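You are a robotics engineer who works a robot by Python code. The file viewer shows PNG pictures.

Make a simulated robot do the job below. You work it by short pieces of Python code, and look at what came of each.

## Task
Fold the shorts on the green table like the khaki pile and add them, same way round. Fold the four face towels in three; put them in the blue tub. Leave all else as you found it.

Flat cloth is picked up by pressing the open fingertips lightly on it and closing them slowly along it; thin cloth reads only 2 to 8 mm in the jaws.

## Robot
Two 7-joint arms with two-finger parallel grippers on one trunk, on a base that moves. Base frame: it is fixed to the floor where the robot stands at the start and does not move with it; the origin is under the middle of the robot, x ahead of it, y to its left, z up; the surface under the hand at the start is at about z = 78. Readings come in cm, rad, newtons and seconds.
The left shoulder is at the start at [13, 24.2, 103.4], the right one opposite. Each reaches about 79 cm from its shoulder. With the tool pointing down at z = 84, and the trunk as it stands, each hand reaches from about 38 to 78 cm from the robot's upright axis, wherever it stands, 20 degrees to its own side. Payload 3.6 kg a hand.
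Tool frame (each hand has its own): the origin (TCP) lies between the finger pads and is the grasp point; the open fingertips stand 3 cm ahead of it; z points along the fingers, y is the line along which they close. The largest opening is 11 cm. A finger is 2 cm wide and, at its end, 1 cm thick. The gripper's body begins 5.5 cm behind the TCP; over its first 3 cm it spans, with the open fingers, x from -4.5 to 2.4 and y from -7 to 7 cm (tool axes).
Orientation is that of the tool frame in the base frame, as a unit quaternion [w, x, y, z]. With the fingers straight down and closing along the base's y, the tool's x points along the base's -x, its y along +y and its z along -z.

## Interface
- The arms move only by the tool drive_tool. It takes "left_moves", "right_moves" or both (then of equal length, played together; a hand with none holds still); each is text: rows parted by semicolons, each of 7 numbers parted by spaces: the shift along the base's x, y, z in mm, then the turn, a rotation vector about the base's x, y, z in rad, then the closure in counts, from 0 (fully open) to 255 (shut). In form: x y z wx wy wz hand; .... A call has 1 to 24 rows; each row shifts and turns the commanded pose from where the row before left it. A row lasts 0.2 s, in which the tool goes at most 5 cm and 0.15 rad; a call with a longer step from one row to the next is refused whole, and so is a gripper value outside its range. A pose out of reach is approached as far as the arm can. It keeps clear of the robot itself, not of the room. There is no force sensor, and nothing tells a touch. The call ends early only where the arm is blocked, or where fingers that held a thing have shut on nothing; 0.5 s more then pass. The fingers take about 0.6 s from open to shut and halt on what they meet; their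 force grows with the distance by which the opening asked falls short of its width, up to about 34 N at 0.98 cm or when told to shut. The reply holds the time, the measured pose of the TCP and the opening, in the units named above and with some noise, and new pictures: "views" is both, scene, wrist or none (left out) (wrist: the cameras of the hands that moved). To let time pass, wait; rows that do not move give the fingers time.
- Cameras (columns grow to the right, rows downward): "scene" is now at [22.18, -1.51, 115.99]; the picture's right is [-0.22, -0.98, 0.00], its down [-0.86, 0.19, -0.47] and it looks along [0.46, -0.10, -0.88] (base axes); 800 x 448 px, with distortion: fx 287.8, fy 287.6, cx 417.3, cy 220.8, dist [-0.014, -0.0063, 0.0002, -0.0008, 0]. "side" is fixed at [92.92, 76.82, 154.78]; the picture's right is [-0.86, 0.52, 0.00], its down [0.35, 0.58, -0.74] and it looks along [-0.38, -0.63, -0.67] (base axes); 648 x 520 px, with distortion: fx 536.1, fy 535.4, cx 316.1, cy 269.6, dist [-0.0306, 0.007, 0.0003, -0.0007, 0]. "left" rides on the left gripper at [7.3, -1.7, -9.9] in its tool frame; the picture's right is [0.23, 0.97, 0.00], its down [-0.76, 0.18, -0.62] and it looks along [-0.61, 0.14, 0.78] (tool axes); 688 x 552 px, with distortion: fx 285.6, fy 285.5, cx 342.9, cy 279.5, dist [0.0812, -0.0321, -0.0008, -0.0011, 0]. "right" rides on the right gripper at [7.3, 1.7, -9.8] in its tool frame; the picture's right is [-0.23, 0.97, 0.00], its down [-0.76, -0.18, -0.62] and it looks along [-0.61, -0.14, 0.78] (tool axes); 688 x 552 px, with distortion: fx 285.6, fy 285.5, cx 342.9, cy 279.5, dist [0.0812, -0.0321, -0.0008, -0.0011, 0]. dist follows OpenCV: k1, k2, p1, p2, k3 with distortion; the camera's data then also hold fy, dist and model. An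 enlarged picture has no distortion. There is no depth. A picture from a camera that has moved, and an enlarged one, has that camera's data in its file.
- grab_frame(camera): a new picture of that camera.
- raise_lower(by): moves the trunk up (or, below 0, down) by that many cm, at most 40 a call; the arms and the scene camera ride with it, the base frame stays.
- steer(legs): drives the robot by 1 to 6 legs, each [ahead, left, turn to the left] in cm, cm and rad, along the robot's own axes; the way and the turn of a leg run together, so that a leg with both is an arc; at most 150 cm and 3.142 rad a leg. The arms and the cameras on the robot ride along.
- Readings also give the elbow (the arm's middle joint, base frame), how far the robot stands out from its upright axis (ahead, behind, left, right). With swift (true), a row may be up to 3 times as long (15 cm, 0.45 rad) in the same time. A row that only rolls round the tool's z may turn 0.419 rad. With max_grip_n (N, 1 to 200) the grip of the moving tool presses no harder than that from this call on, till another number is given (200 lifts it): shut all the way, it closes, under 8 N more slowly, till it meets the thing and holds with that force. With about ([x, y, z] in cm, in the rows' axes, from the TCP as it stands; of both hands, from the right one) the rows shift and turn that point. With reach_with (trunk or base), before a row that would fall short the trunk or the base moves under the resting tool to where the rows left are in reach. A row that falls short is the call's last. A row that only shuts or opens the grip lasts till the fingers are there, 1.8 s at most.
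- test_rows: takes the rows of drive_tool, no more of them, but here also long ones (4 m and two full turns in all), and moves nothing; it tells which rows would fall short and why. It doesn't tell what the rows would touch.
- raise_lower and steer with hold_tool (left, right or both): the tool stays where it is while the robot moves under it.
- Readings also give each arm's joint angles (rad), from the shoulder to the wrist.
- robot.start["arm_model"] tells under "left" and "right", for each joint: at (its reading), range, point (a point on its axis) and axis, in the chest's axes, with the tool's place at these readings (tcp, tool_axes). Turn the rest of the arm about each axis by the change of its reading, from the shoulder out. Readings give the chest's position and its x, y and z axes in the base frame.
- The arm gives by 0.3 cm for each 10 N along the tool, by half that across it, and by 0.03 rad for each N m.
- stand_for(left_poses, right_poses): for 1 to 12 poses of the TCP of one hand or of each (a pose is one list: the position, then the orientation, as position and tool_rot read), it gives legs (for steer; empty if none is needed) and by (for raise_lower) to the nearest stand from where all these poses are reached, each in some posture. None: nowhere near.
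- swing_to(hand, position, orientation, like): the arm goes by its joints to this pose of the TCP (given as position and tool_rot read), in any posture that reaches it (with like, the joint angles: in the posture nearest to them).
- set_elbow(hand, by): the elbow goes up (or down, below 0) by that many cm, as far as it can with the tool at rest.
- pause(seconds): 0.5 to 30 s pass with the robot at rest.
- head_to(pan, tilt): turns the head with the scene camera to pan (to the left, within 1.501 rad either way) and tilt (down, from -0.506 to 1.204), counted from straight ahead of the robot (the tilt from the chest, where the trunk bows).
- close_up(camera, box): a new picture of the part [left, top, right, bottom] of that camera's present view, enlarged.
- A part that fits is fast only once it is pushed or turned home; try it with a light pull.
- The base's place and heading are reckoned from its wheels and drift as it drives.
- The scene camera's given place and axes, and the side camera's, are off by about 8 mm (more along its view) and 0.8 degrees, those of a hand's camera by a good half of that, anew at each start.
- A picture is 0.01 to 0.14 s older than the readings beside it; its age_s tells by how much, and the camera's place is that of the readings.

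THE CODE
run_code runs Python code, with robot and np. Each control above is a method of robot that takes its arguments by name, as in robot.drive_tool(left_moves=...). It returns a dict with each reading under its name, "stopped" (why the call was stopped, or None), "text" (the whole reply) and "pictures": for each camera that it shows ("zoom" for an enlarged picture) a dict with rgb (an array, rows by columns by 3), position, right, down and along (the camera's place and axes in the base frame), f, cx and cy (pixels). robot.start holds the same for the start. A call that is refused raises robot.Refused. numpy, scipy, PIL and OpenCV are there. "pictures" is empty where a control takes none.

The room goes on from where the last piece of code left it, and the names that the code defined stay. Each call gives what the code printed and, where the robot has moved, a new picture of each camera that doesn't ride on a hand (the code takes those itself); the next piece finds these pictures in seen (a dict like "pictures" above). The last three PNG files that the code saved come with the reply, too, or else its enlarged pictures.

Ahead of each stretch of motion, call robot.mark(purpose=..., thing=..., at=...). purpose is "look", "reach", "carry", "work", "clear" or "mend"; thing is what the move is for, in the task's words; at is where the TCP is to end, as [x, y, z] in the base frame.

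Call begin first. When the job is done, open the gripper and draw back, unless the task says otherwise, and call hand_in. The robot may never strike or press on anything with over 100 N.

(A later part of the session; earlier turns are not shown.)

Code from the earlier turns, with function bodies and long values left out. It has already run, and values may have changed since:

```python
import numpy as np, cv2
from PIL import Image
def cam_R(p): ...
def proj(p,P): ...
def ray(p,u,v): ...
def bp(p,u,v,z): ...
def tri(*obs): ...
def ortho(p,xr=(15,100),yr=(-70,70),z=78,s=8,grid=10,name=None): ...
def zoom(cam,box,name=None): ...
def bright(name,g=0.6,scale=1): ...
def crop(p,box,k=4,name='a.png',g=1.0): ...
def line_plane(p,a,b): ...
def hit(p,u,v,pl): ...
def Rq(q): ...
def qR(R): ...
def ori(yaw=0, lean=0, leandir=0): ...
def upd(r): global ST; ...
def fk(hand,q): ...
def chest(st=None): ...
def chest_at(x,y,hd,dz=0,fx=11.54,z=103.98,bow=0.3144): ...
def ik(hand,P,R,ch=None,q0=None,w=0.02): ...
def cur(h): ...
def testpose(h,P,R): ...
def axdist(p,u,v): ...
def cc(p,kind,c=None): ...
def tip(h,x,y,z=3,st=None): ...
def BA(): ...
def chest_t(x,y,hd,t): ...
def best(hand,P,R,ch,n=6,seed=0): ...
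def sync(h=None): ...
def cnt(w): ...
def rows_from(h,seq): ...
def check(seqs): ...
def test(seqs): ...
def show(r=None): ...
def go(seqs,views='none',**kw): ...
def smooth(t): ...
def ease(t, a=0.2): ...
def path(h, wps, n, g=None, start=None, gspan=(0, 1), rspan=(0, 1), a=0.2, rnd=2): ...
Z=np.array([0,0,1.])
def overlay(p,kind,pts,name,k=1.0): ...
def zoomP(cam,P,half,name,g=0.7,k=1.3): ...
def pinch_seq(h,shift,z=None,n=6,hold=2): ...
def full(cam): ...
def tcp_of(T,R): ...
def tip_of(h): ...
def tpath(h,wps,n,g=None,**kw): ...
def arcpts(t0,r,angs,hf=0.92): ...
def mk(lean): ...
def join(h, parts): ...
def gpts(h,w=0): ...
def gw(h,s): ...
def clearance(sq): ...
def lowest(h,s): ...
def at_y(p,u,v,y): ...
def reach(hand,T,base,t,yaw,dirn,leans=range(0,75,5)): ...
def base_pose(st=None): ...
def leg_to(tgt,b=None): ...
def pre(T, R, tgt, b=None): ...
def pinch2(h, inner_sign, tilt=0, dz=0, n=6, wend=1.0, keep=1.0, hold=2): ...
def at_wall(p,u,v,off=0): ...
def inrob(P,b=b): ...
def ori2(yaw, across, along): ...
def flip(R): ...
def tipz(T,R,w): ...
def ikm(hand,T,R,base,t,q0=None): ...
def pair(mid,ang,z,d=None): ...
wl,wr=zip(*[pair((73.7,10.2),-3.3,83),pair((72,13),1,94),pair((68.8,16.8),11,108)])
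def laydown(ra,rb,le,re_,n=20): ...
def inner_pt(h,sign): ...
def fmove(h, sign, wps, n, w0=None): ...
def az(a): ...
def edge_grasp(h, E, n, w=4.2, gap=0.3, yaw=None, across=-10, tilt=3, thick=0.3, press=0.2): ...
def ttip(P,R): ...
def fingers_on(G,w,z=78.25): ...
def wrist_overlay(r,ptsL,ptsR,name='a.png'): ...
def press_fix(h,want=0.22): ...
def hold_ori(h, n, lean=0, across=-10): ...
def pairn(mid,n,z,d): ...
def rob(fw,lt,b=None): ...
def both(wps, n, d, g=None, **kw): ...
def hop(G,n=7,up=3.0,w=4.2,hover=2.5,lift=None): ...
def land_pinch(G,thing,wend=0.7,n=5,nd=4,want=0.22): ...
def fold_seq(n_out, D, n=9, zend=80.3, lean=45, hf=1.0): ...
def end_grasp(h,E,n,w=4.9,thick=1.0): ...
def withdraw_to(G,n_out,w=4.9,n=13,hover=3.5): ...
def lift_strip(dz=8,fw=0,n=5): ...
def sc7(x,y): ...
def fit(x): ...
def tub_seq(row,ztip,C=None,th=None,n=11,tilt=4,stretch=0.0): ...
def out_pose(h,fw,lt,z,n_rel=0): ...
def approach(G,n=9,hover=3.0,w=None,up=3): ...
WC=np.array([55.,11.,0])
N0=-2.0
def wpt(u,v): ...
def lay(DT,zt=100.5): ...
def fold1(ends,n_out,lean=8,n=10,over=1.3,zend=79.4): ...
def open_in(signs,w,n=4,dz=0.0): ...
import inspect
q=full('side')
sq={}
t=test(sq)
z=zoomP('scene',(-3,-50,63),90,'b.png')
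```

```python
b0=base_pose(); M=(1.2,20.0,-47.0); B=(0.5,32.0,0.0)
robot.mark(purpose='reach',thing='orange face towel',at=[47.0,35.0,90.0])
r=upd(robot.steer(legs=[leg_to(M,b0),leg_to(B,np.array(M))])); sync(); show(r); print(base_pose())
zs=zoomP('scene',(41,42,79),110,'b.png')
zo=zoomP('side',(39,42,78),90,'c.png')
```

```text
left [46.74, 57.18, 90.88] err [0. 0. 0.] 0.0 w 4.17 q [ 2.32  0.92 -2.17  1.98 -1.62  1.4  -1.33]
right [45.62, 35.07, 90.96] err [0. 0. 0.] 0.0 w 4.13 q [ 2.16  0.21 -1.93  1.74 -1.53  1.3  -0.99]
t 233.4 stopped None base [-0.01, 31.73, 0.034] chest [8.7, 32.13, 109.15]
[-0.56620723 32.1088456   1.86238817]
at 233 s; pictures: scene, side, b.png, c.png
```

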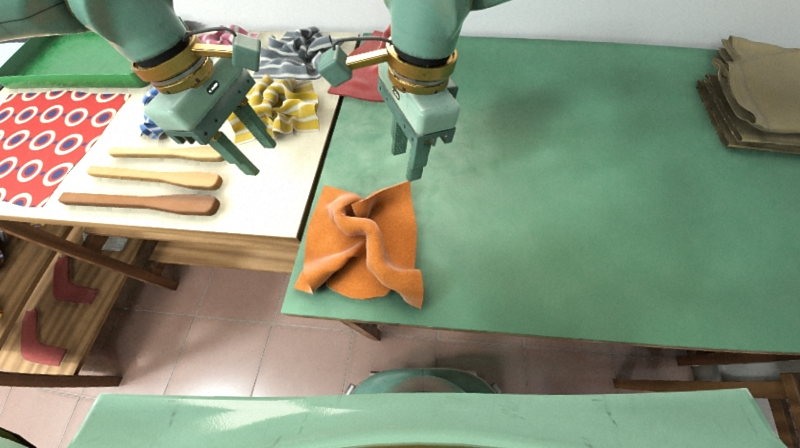

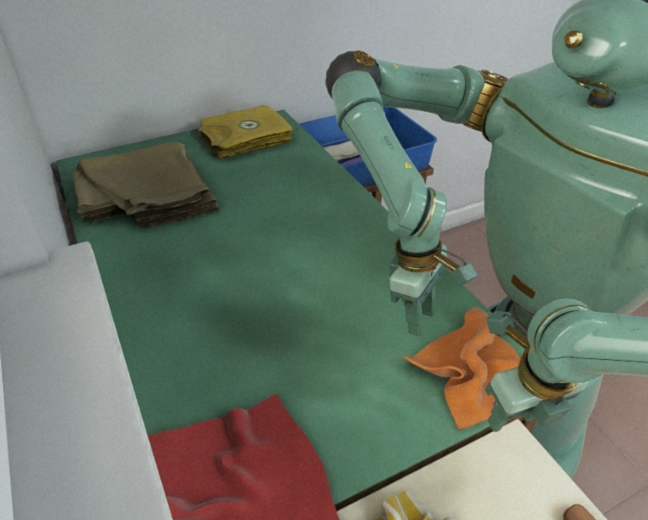

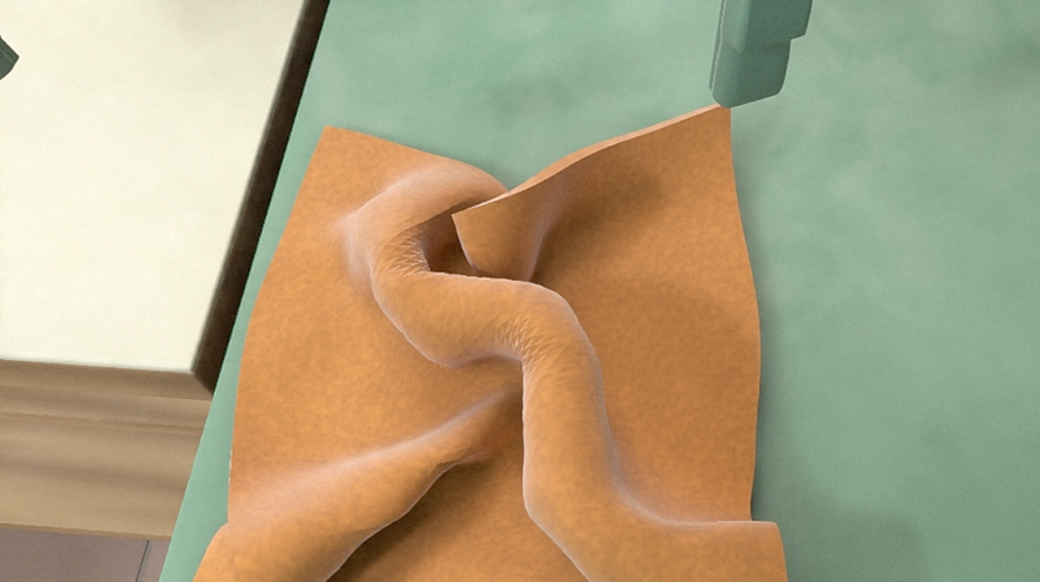

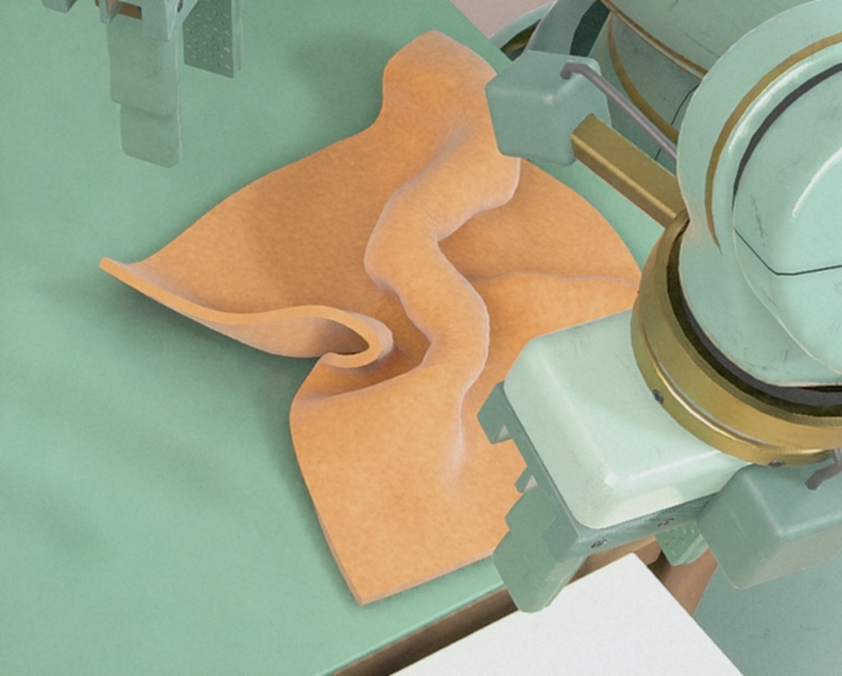

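```python
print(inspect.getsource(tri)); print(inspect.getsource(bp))
gk=1/1.3
print('O1 scene',bp(zs,(326*gk,127*gk),78.3),' side',bp(zo,(361*gk,602*gk),78.2))
print('O2',tri(zs,(729*gk,101*gk),zo,(104*gk,260*gk)))
wr=full('right'); wl=full('left')
Image.fromarray(np.hstack([wl['rgb'],wr['rgb']])).save('a.png')
```

```text
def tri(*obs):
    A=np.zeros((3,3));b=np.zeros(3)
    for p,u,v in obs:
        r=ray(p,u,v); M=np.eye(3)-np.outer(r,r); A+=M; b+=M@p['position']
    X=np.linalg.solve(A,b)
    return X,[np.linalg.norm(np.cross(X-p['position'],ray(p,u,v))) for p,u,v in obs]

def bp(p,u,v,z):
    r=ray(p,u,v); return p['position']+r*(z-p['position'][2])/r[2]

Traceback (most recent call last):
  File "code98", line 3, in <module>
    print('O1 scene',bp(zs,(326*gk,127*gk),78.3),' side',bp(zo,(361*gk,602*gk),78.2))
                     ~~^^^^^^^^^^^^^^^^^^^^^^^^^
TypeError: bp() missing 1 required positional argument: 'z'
at 233 s; pictures: none, as the robot has not moved
```

```python
gk=1/1.3
print('O1 scene',bp(zs,326*gk,127*gk,78.3),' side',bp(zo,361*gk,602*gk,78.2))
print('O2',tri((zs,729*gk,101*gk),(zo,104*gk,260*gk)))
wr=full('right'); wl=full('left')
Image.fromarray(np.hstack([wl['rgb'],wr['rgb']])).save('a.png')
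a=ortho(wr,(25,58),(22,58),78.3,18,5); b=ortho(wl,(25,58),(22,58),78.3,18,5)
Image.fromarray(np.hstack([b,a])).save('o.png')
```

```text
O1 scene [48.38189266 50.4214835  78.3       ]  side [48.98349142 49.32646565 78.2       ]
O2 (array([48.429331  , 34.6188981 , 80.59675334]), [np.float64(0.4474751394564305), np.float64(0.4474751394564426)])
at 233 s; pictures: a.png, o.png
```

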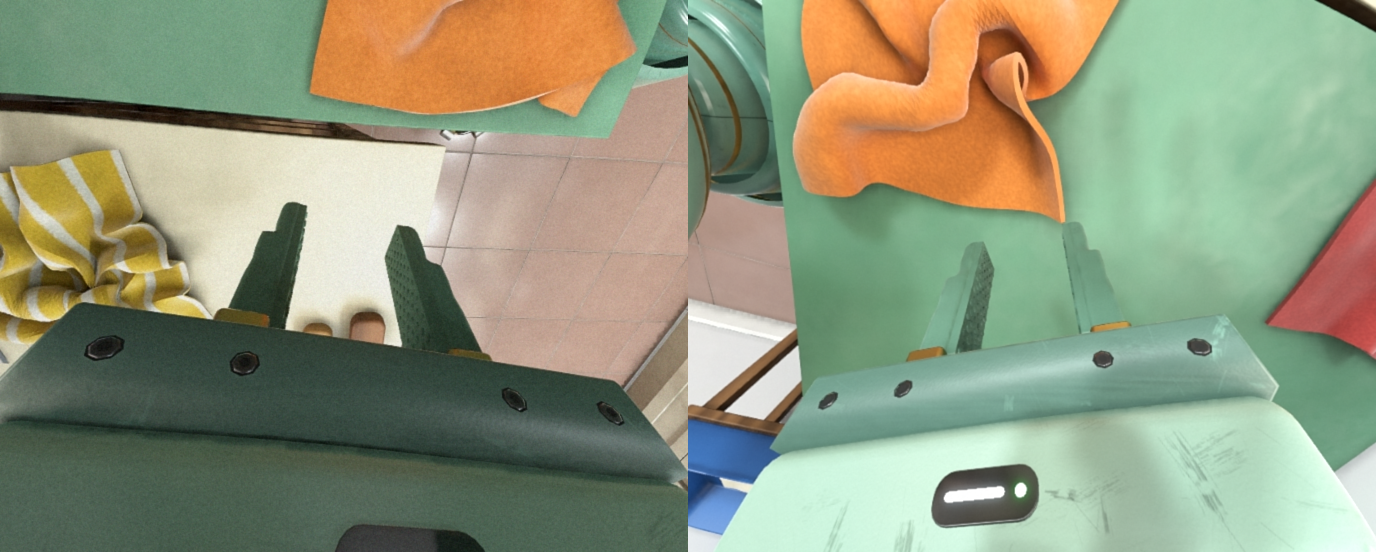

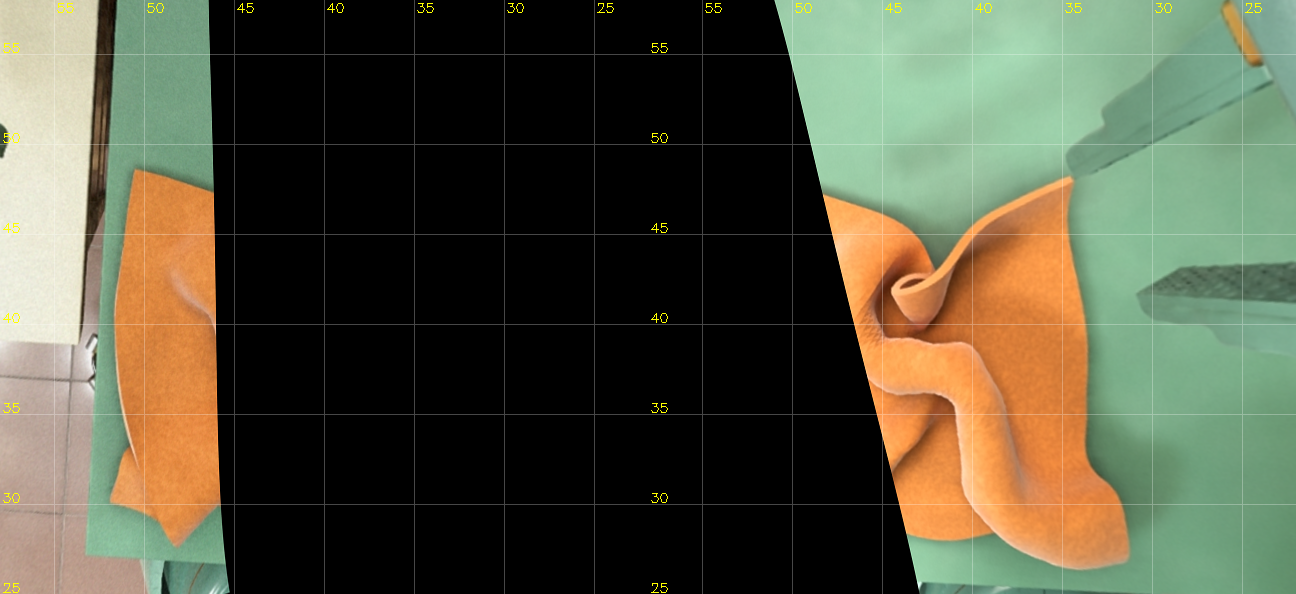

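```python
O2,e=tri((zs,729*gk,101*gk),(wr,375,222)); print(O2,e)
# edge points: take ray from wrist px, find z that projects on the scene's edge curve
curve=np.array([(729,101),(690,113),(650,127),(610,140),(575,153),(545,172),(510,191)])*gk
def on_curve(p1,u,v,p2,curve):
    best=None
    cs=np.vstack([np.linspace(curve[i],curve[i+1],30) for i in range(len(curve)-1)])
    for z in np.arange(78,85,0.05):
        X=bp(p1,u,v,z); uv=proj(p2,X[None])[0]; d=np.linalg.norm(cs-uv,axis=1).min()
        if best is None or d<best[0]: best=(d,X)
    return best
for u,v in [(373,205),(371,185),(368,165),(360,145),(350,125)]:
    print(on_curve(wr,u,v,zs,curve))
zw=zoom('right',[270,40,450,240],'b.png')
```

```text
[47.82957875 35.09485934 80.90458414] [np.float64(0.14953982675972433), np.float64(0.14953982675971347)]
(np.float64(0.21096153394646), array([47.18774093, 36.47151051, 81.1       ]))
(np.float64(0.5715288983558312), array([46.62838114, 37.78226417, 81.1       ]))
(np.float64(0.40684234850513773), array([46.03327499, 38.99569198, 81.2       ]))
(np.float64(0.2425569658193897), array([45.15097633, 40.06171622, 81.7       ]))
(np.float64(0.17382284425288713), array([44.23944743, 40.97830158, 81.95      ]))
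at 233 s; pictures: b.png
```

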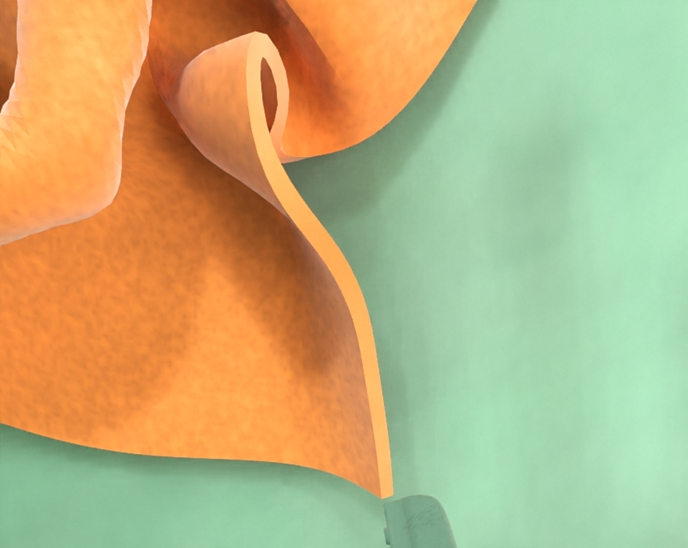

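```python
E=np.array([46.92,37.15,0])+az(24)*1.75
Gr={'right':edge_grasp('right',E,24,w=4.2)}
sq=approach(Gr,5,4.2,4.2,up=1.5); t=test(sq); print(t,clearance(sq))
print(clearance({'right':[(Gr['right'][0],Gr['right'][1],0)]}))
robot.mark(purpose='reach',thing='orange face towel, right far corner',at=[float(v) for v in Gr['right'][0]])
r=go(sq,'wrist')
wrist_overlay(r,[],fingers_on(Gr['right'],4.2,81.0)+fingers_on(Gr['right'],4.2,78.25),'a.png')
```

```text
every row is in reach [4.4, 3.9, 3.4, 3.1, 3.2]
[6.4]
left [46.75, 57.13, 90.9] err [ 0.01 -0.05  0.02] 0.0 w 4.17 q [ 2.32  0.92 -2.17  1.98 -1.62  1.4  -1.33]
right [47.24, 36.67, 85.42] err [ 0.02 -0.05 -0.08] 0.006 w 4.13 q [ 2.03  0.12 -1.98  1.59 -1.54  1.26 -1.  ]
t 234.7 stopped None base [-0.01, 31.73, 0.034] chest [8.71, 32.09, 109.15]
at 235 s; pictures: scene, side, a.png
```

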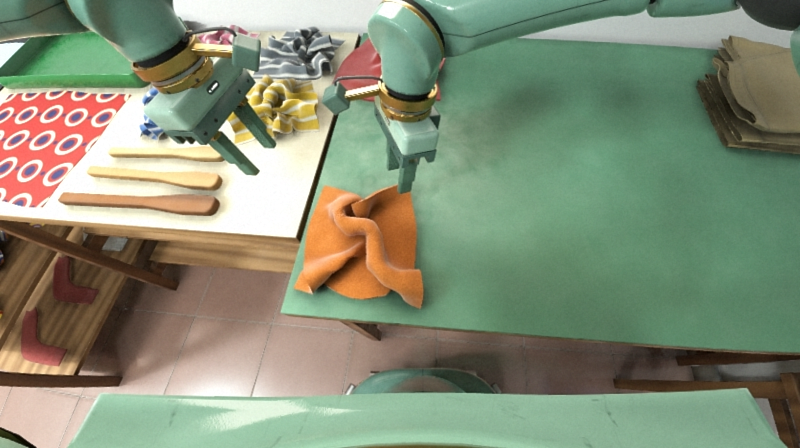

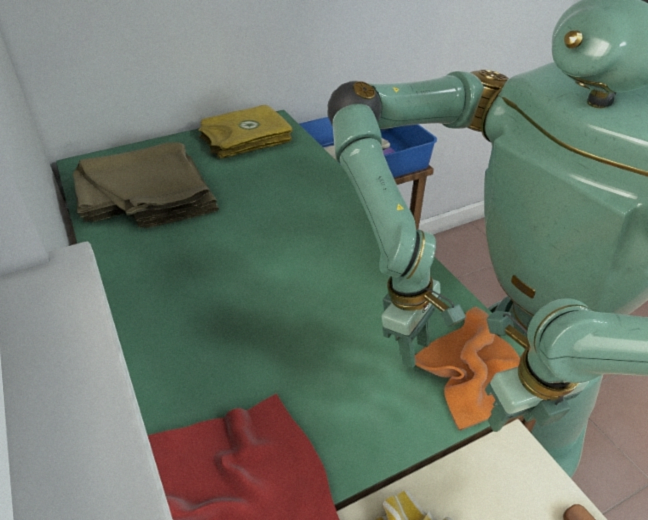

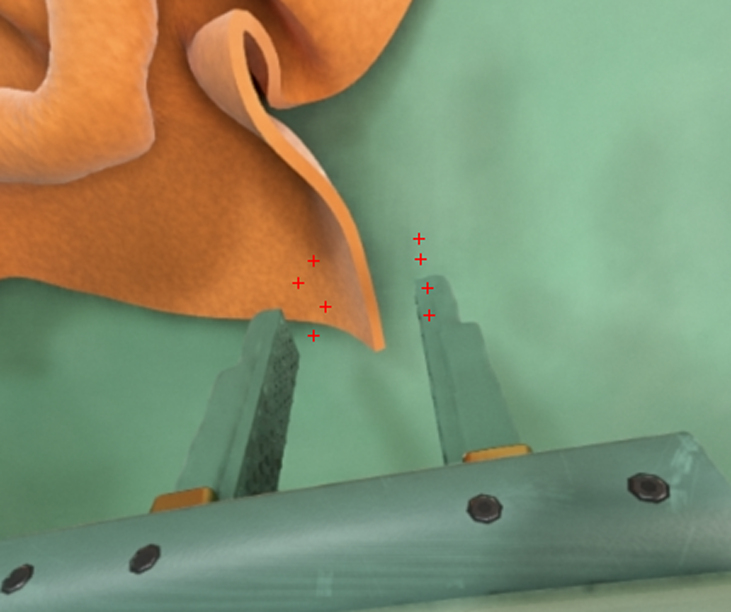

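```python
E=np.array([46.92,37.15,0])+az(24)*1.7+az(114)*0.3
Gr={'right':edge_grasp('right',E,24,w=4.2,press=0.1)}
r=land_pinch(Gr,'',want=0.15)
wrist_overlay(r,[],[],'a.png'); print(tip_of('right'))
wl=full('left'); p=full('scene')
print(bp(wl,311,93,78.3),bp(wl,322,20,78.3))
```

```text
left [46.73, 57.14, 90.91] err [-0.01 -0.04  0.03] 0.0 w 4.17 q [ 2.32  0.92 -2.17  1.98 -1.62  1.4  -1.33]
right [47.05, 36.97, 81.49] err [-0.01  0.    0.09] 0.004 w 4.13 q [ 1.96  0.09 -2.02  1.55 -1.58  1.21 -0.97]
t 235.9 stopped None base [-0.01, 31.73, 0.034] chest [8.68, 32.09, 109.16]
left [46.73, 57.14, 90.91] err [-0.01 -0.04  0.03] 0.0 w 4.17 q [ 2.32  0.92 -2.17  1.98 -1.62  1.4  -1.33]
right [45.46, 36.2, 81.62] err [-0.   -0.06  0.13] 0.003 w 0.42 q [ 1.97  0.13 -2.02  1.64 -1.61  1.18 -0.9 ]
t 242.4 stopped None base [-0.01, 31.73, 0.034] chest [8.68, 32.09, 109.15]
[45.10748172 36.67140575 78.53775159]
[48.50094881 50.51874666 78.3       ] [47.66022578 46.98400199 78.3       ]
at 242 s; pictures: scene, side, a.png
```

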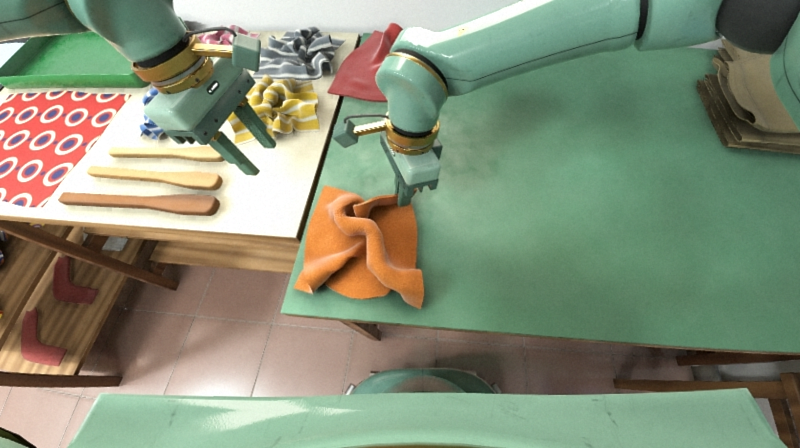

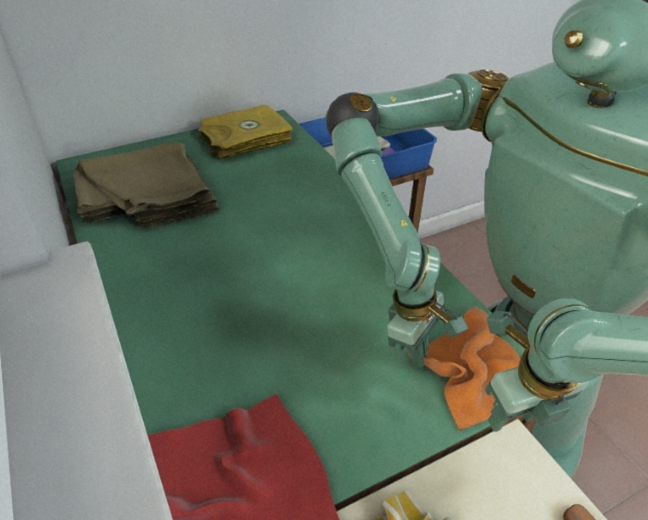

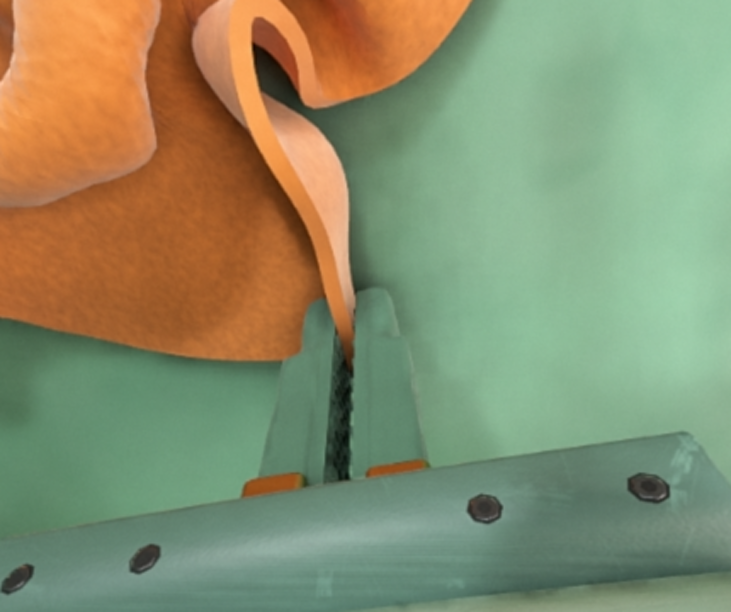

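```python
Gl={'left':edge_grasp('left',(47.95,48.25),-10,w=4.2)}
sq=approach(Gl,8,3.2,4.2,up=3)
t0=tip_of('right')
sq['right']=tpath('right',[(t0+np.array([0.3,-2.5,1.3]),None),(np.array([45.6,29.6,79.6]),hold_ori('right',0,0))],6); sq['right']+= [sq['right'][-1]]*2
t=test(sq); print(t,clearance(sq))
if 'every' in t:
    robot.mark(purpose='work',thing='orange face towel, pull far edge straight',at=[float(v) for v in sq['right'][-1][0]])
    r=go(sq,'wrist')
    wrist_overlay(r,fingers_on(Gl['left'],4.2),[],'a.png')
    wl=cc(r['pictures']['left'],'left'); ortho(wl,(35,56),(36,56),78.3,30,5,'o.png')
```

```text
every row is in reach [6.3, 5.3, 4.6, 4.4, 4.5, 4.0, 3.2, 3.0]
left [46.46, 49.04, 84.11] err [ 0.04 -0.01 -0.04] 0.004 w 4.17 q [ 2.09  0.69 -2.11  1.94 -1.67  1.24 -1.01]
right [45.61, 29.03, 82.59] err [ 0.01 -0.05  0.04] 0.002 w 0.42 q [ 2.05  0.37 -2.08  1.92 -1.79  1.09 -0.35]
t 244.5 stopped None base [-0.01, 31.73, 0.034] chest [8.7, 32.09, 109.15]
at 244 s; pictures: scene, side, a.png, o.png
```

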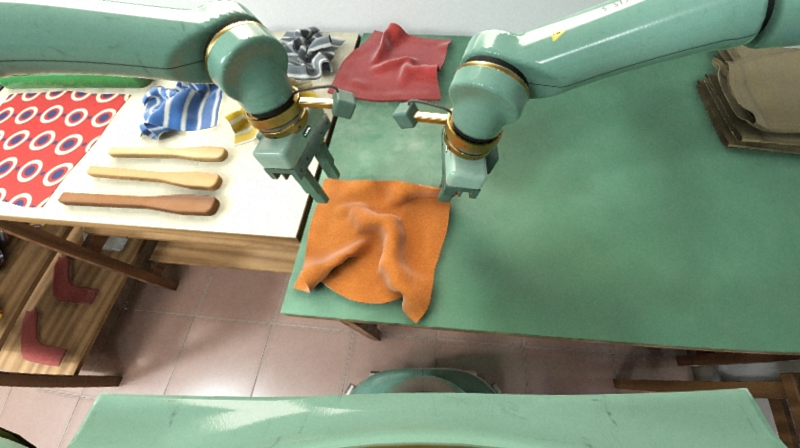

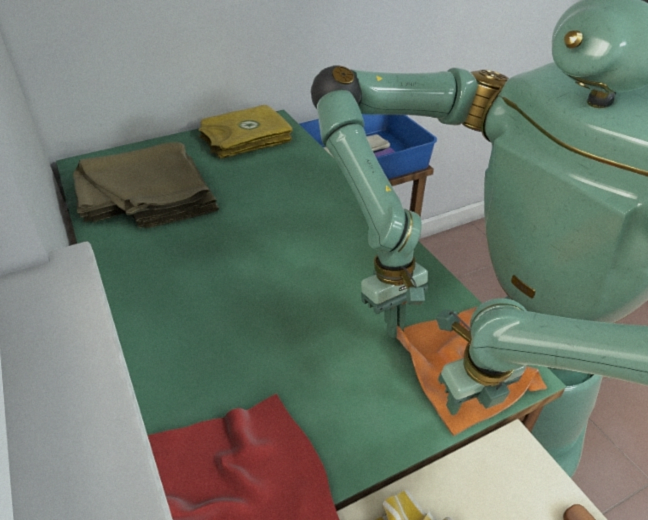

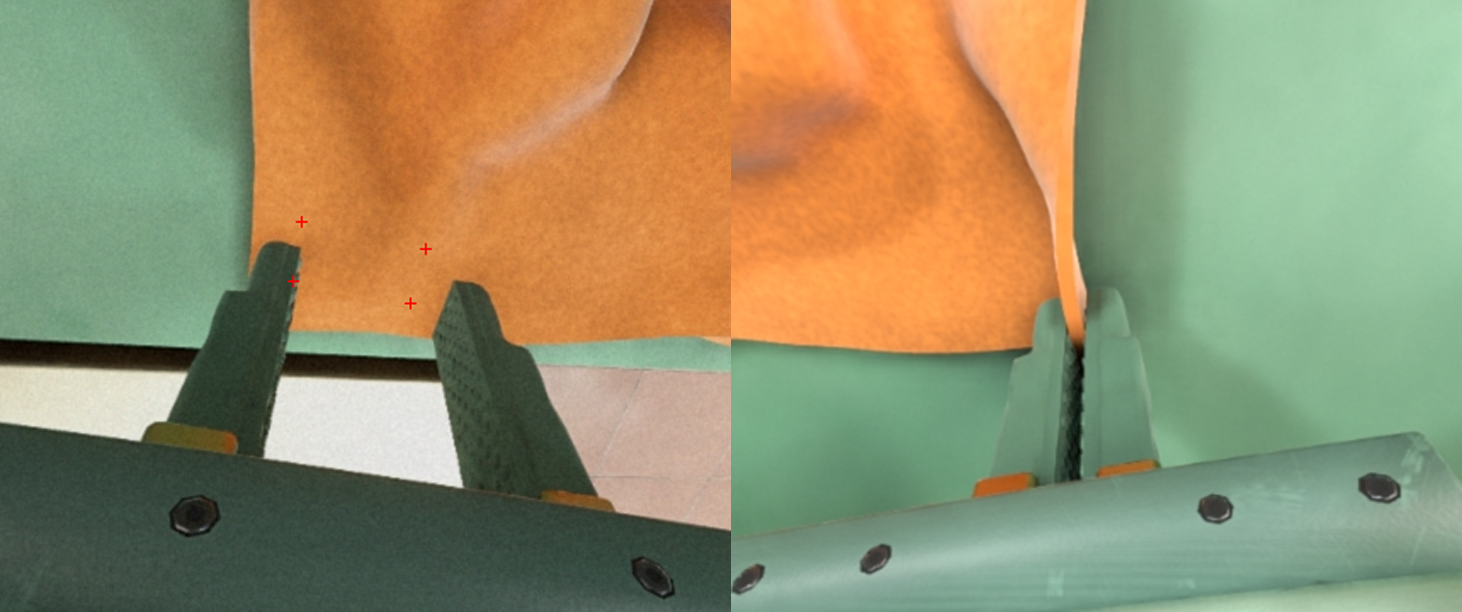

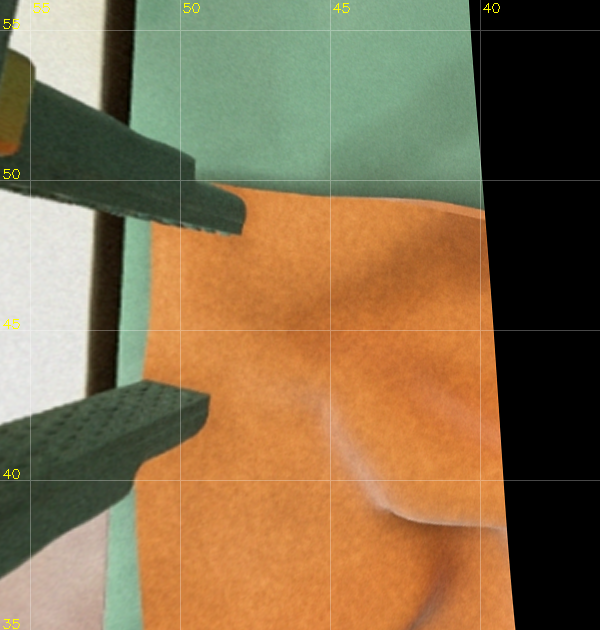

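```python
Gl={'left':edge_grasp('left',(49.85,48.6),-5,w=4.2)}
robot.mark(purpose='reach',thing='orange face towel, left far corner',at=[float(v) for v in Gl['left'][0]])
sq={'left':path('left',[(Gl['left'][0]+1.8*Z,None),(Gl['left'][0],Gl['left'][1])],5,rspan=(0,.6))}
print(test(sq),clearance(sq)); r=go(sq)
dz=press_fix('left',0.22); s=pinch2('left',Gl['left'][2],0,0,n=5,wend=0.7,hold=0)
r=go({'left':[(P+dz*Z,R,g) for P,R,g in s]},'wrist')
wrist_overlay(r,[],[],'a.png'); print(tip_of('left'),tip_of('right'))
```

```text
every row is in reach [3.1, 3.3, 3.5, 3.6, 3.7]
left [48.27, 49.28, 81.31] err [0.02 0.02 0.36] 0.005 w 4.13 q [ 2.01  0.66 -2.12  1.85 -1.7   1.18 -0.96]
right [45.52, 29.05, 82.62] err [-0.08 -0.03  0.07] 0.002 w 0.42 q [ 2.05  0.37 -2.08  1.92 -1.79  1.09 -0.35]
t 245.7 stopped None base [-0.01, 31.73, 0.034] chest [8.59, 32.06, 109.18]
left [46.56, 49.34, 81.37] err [ 0.05 -0.07  0.22] 0.002 w 0.49 q [ 2.05  0.69 -2.14  1.93 -1.71  1.16 -0.89]
right [45.59, 29.06, 82.59] err [-0.01 -0.02  0.04] 0.002 w 0.42 q [ 2.05  0.37 -2.08  1.92 -1.79  1.09 -0.35]
t 247.6 stopped None base [-0.01, 31.73, 0.034] chest [8.71, 32.08, 109.12]
[46.31303098 48.90944469 78.2012136 ] [45.6 29.6 79.6]
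at 248 s; pictures: scene, side, a.png
```

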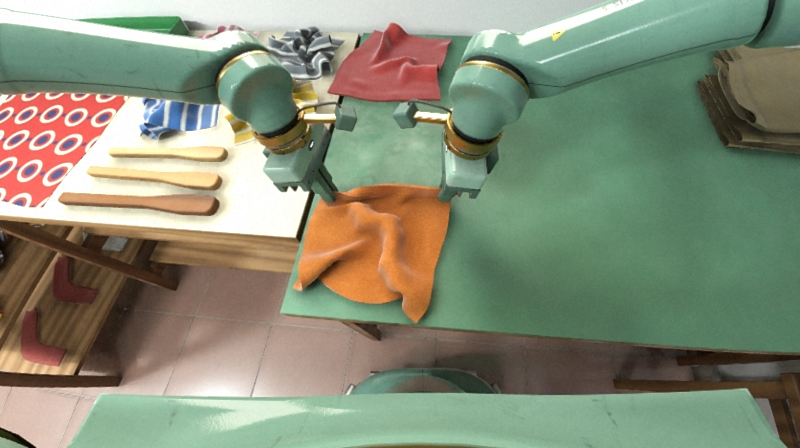

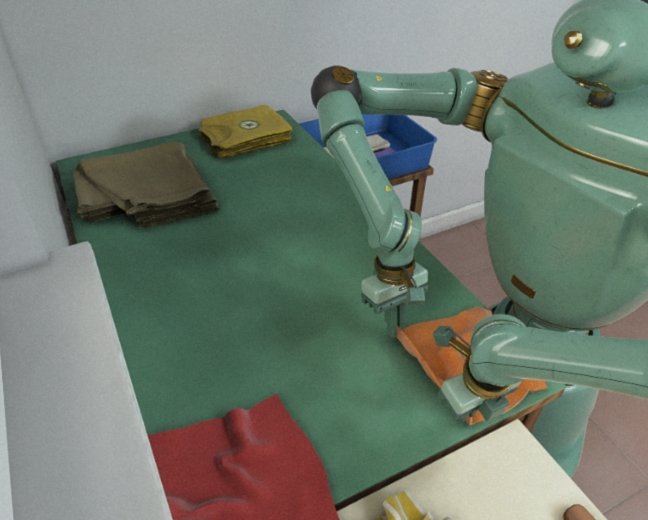

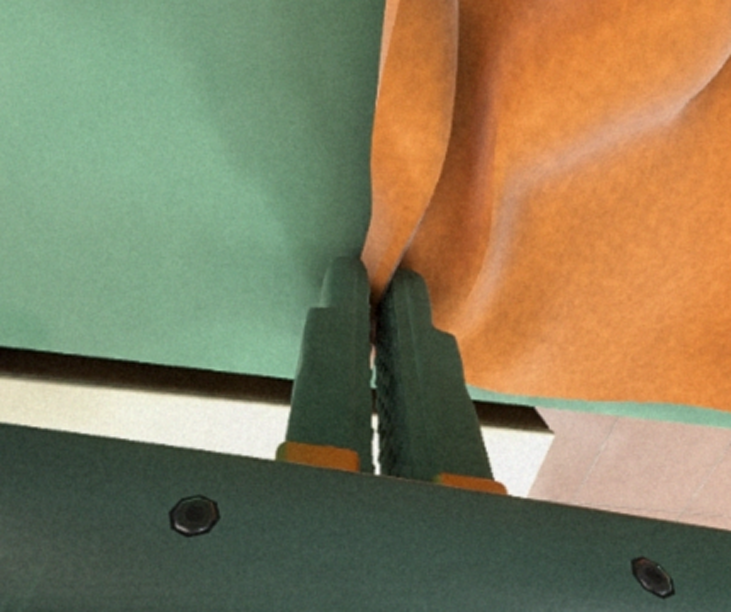

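```python
print(WC,N0); WC=np.array([51.5,23.0,0.]); N0=0; DT=19.6
for l in (8,12,18):
    sq=both([(-2.5,13,87,None),(4,7,98,None),(11,3,103.5,l)],14,DT)
    t=test(sq); print(l,t)
    if 'every' in t: break
print(clearance(sq),[round(float(np.linalg.norm(ttip(a[0],a[1])-ttip(b[0],b[1]))),1) for a,b in zip(sq['left'],sq['right'])])
if 'every' in t:
    robot.mark(purpose='carry',thing='orange face towel, lift to hang',at=[float(v) for v in sq['left'][-1][0]])
    r=go(sq,'wrist'); wrist_overlay(r,[],[],'a.png')
    z=zoomP('side',(62,26,90),130,'b.png')
```

```text
[55. 11.  0.] -2.0
8 every row is in reach
[3.8, 3.8, 3.9, 4.0, 4.1, 4.1, 4.1, 4.1, 4.1, 4.1, 4.1, 4.1, 4.1, 4.1] [19.4, 19.5, 19.6, 19.7, 19.7, 19.7, 19.7, 19.7, 19.7, 19.7, 19.6, 19.6, 19.6, 19.6]
left [62.08, 36.36, 106.43] err [-0.01  0.04  0.  ] 0.003 w 0.42 q [ 2.31  0.14 -1.91  1.05 -1.5   1.65 -1.27]
right [62.15, 15.69, 106.76] err [ 0.06  0.01 -0.02] 0.005 w 0.42 q [ 2.42  0.52 -2.03  1.31 -1.49  1.63 -1.37]
t 251.4 stopped None base [-0.01, 31.73, 0.034] chest [8.73, 32.08, 109.15]
at 253 s; pictures: scene, side, a.png, b.png
```

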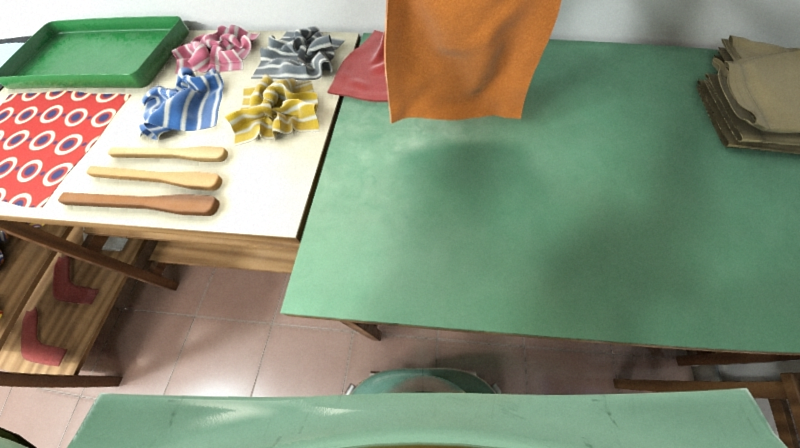

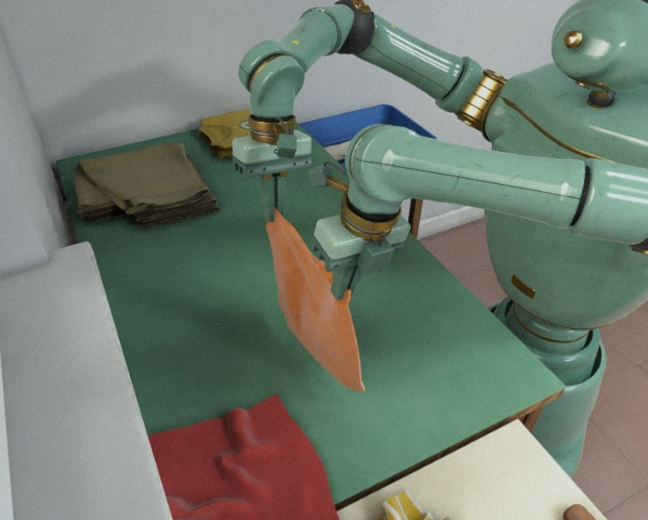

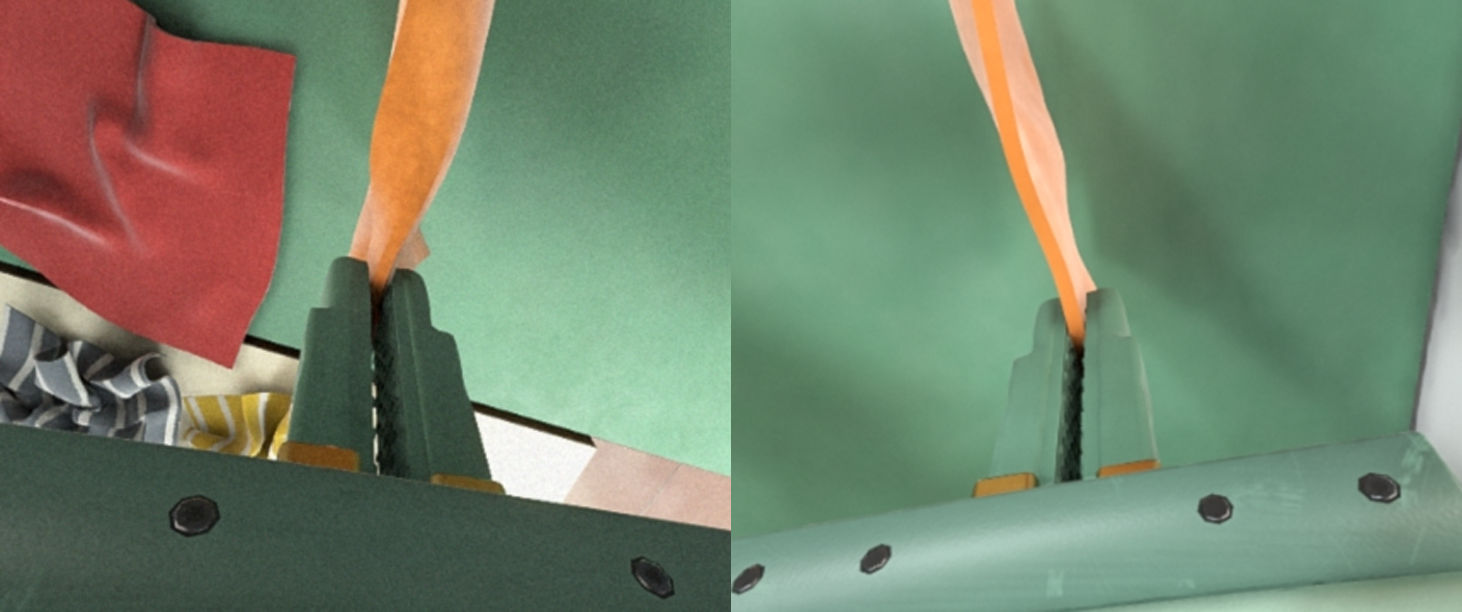

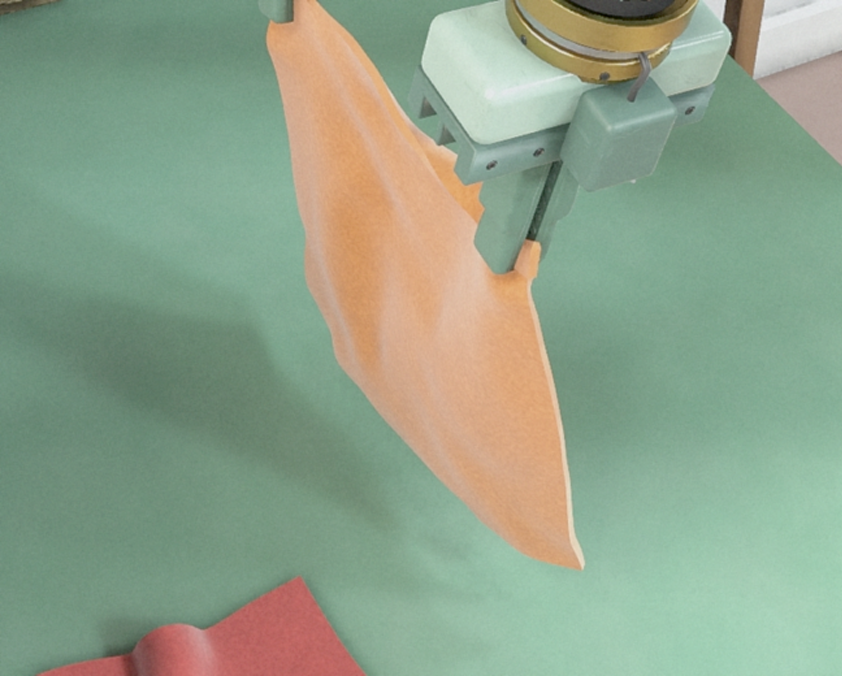

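```python
print(tri((z,583*gk,568*gk),(cc(seen['scene'],'scene'),391,123)))
sq,t=lay(DT); print(t)
if 'every' in t:
    robot.mark(purpose='work',thing='orange face towel, lay flat',at=[float(v) for v in sq['left'][-1][0]])
    r=go(sq,'wrist'); wrist_overlay(r,[],[],'a.png')
    p=full('scene'); q=full('side')
    a=ortho(p,(32,77),(0,46),78.3,14,5); b=ortho(q,(32,77),(0,46),78.3,14,5)
    Image.fromarray(np.hstack([a,b])).save('o.png'); print(tip_of('left'),tip_of('right'))
```

```text
(array([59.5940088 , 38.27109252, 82.76300708]), [np.float64(0.593445127045609), np.float64(0.5934451270455943)])
every row is in reach
left [41.46, 32.27, 83.53] err [-0.03 -0.05  0.02] 0.005 w 0.42 q [ 2.1   0.19 -2.07  2.06 -2.06  1.09  0.01]
right [41.51, 11.63, 83.89] err [ 0.02 -0.05  0.03] 0.005 w 0.42 q [ 2.11  1.06 -2.17  2.39 -2.2   1.2  -0.5 ]
t 256.2 stopped None base [-0.01, 31.73, 0.034] chest [8.65, 32.07, 109.25]
[42.  31.8 80.6] [42.   12.2  80.95]
at 256 s; pictures: scene, side, a.png, o.png
```

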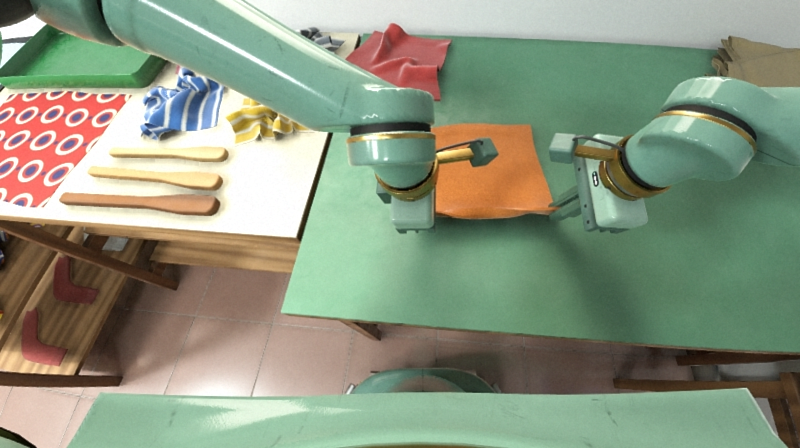

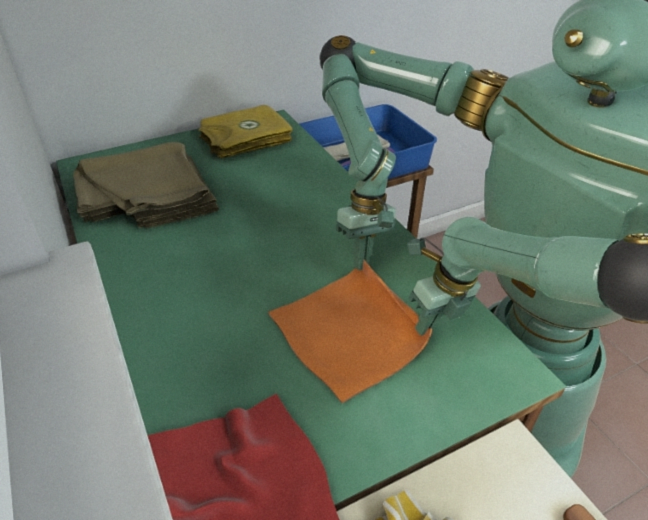

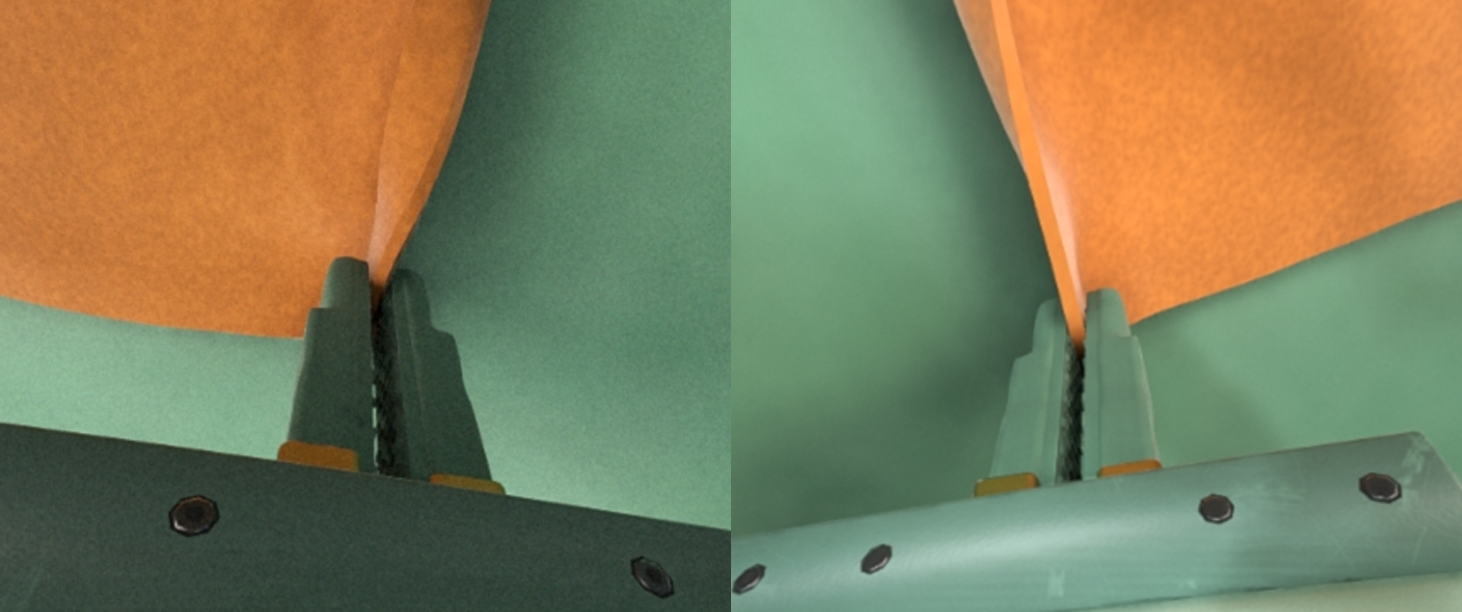

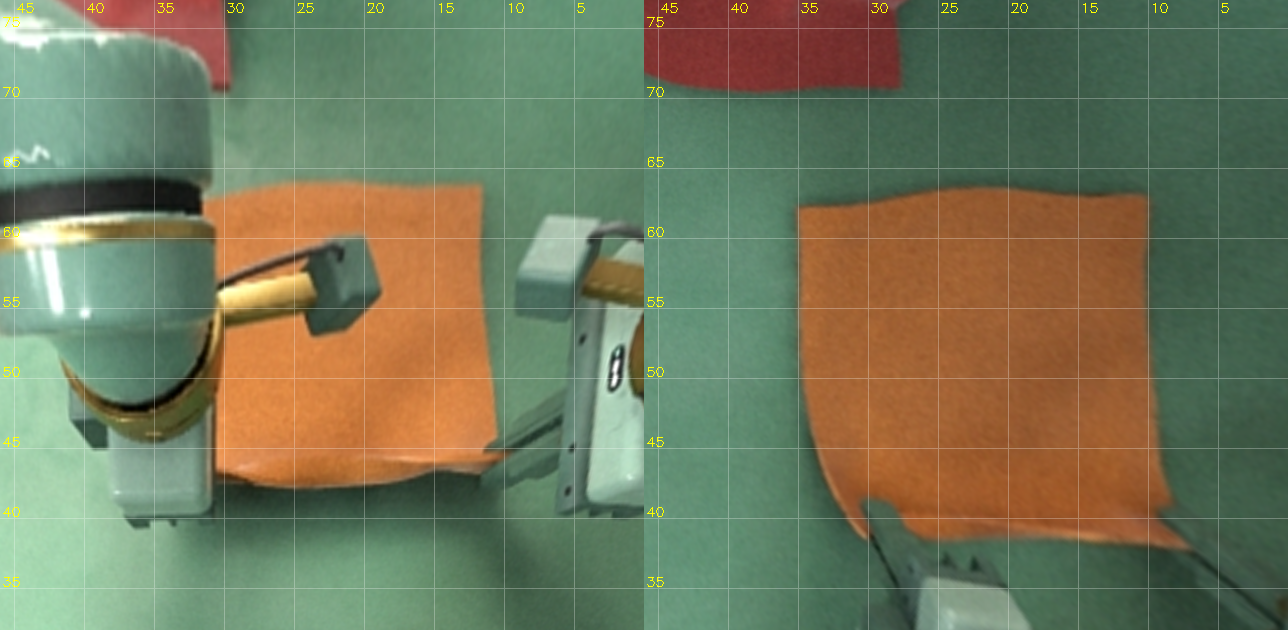

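```python
wl=full('left'); wr=full('right')
a=ortho(wl,(36,68),(6,40),78.3,19,2); b=ortho(wr,(36,68),(6,40),78.3,19,2)
Image.fromarray(np.hstack([a,b])).save('o.png')
```

```text
at 256 s; pictures: o.png
```

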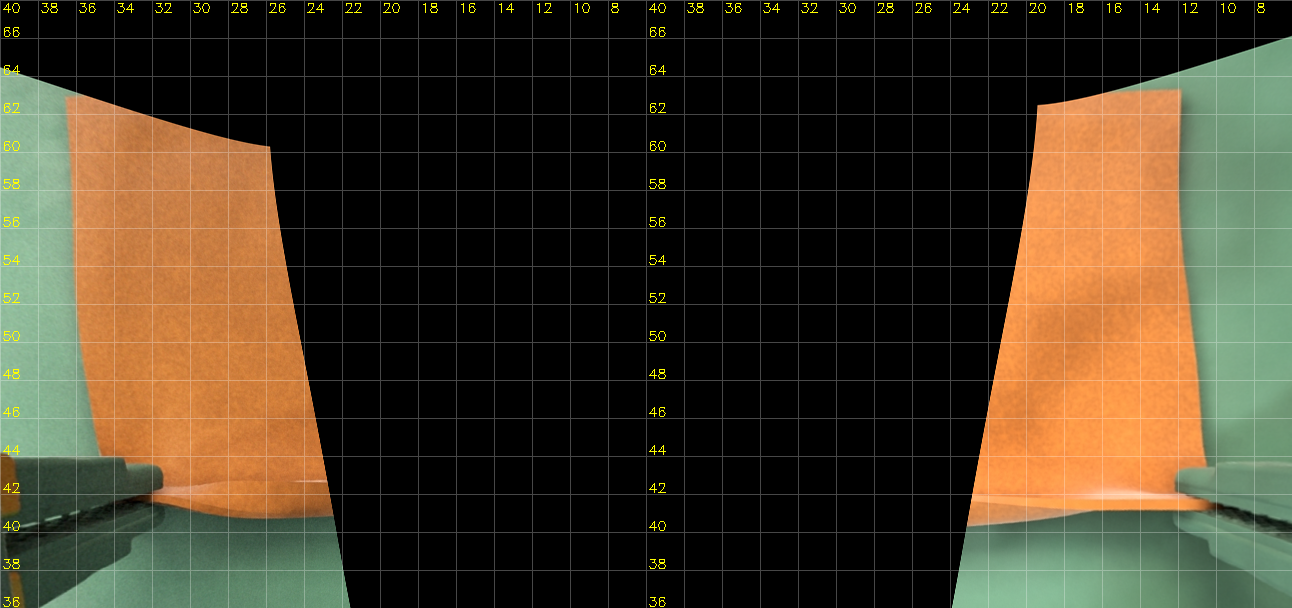

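```python
sq=fold1({'left':(49.2,33.05),'right':(49.7,13.45)},1.5)
t=test(sq); print(t,clearance(sq))
if 'every' in t:
    robot.mark(purpose='work',thing='orange face towel, first fold',at=[float(v) for v in sq['left'][-1][0]])
    r=go(sq,'wrist'); wrist_overlay(r,[],[],'a.png')
    p=full('scene'); q=full('side')
    a=ortho(p,(32,77),(0,46),78.8,14,5); b=ortho(q,(32,77),(0,46),78.8,14,5)
    Image.fromarray(np.hstack([a,b])).save('o.png'); print(tip_of('left'),tip_of('right'))
```

```text
every row is in reach [4.1, 4.1, 4.1, 4.1, 4.1, 4.1, 4.1, 4.1, 4.1, 4.1]
left [48.78, 33.5, 82.39] err [ 0.   -0.06  0.06] 0.005 w 0.42 q [ 2.05  0.22 -2.09  1.8  -1.87  1.04 -0.3 ]
right [49.26, 12.94, 82.86] err [-0.04  0.02  0.18] 0.004 w 0.42 q [ 2.06  0.88 -2.12  2.05 -1.97  1.13 -0.72]
t 258.7 stopped None base [-0.01, 31.73, 0.034] chest [8.67, 32.07, 109.11]
[49.2  33.05 79.4 ] [49.7  13.45 79.75]
at 259 s; pictures: scene, side, a.png, o.png
```

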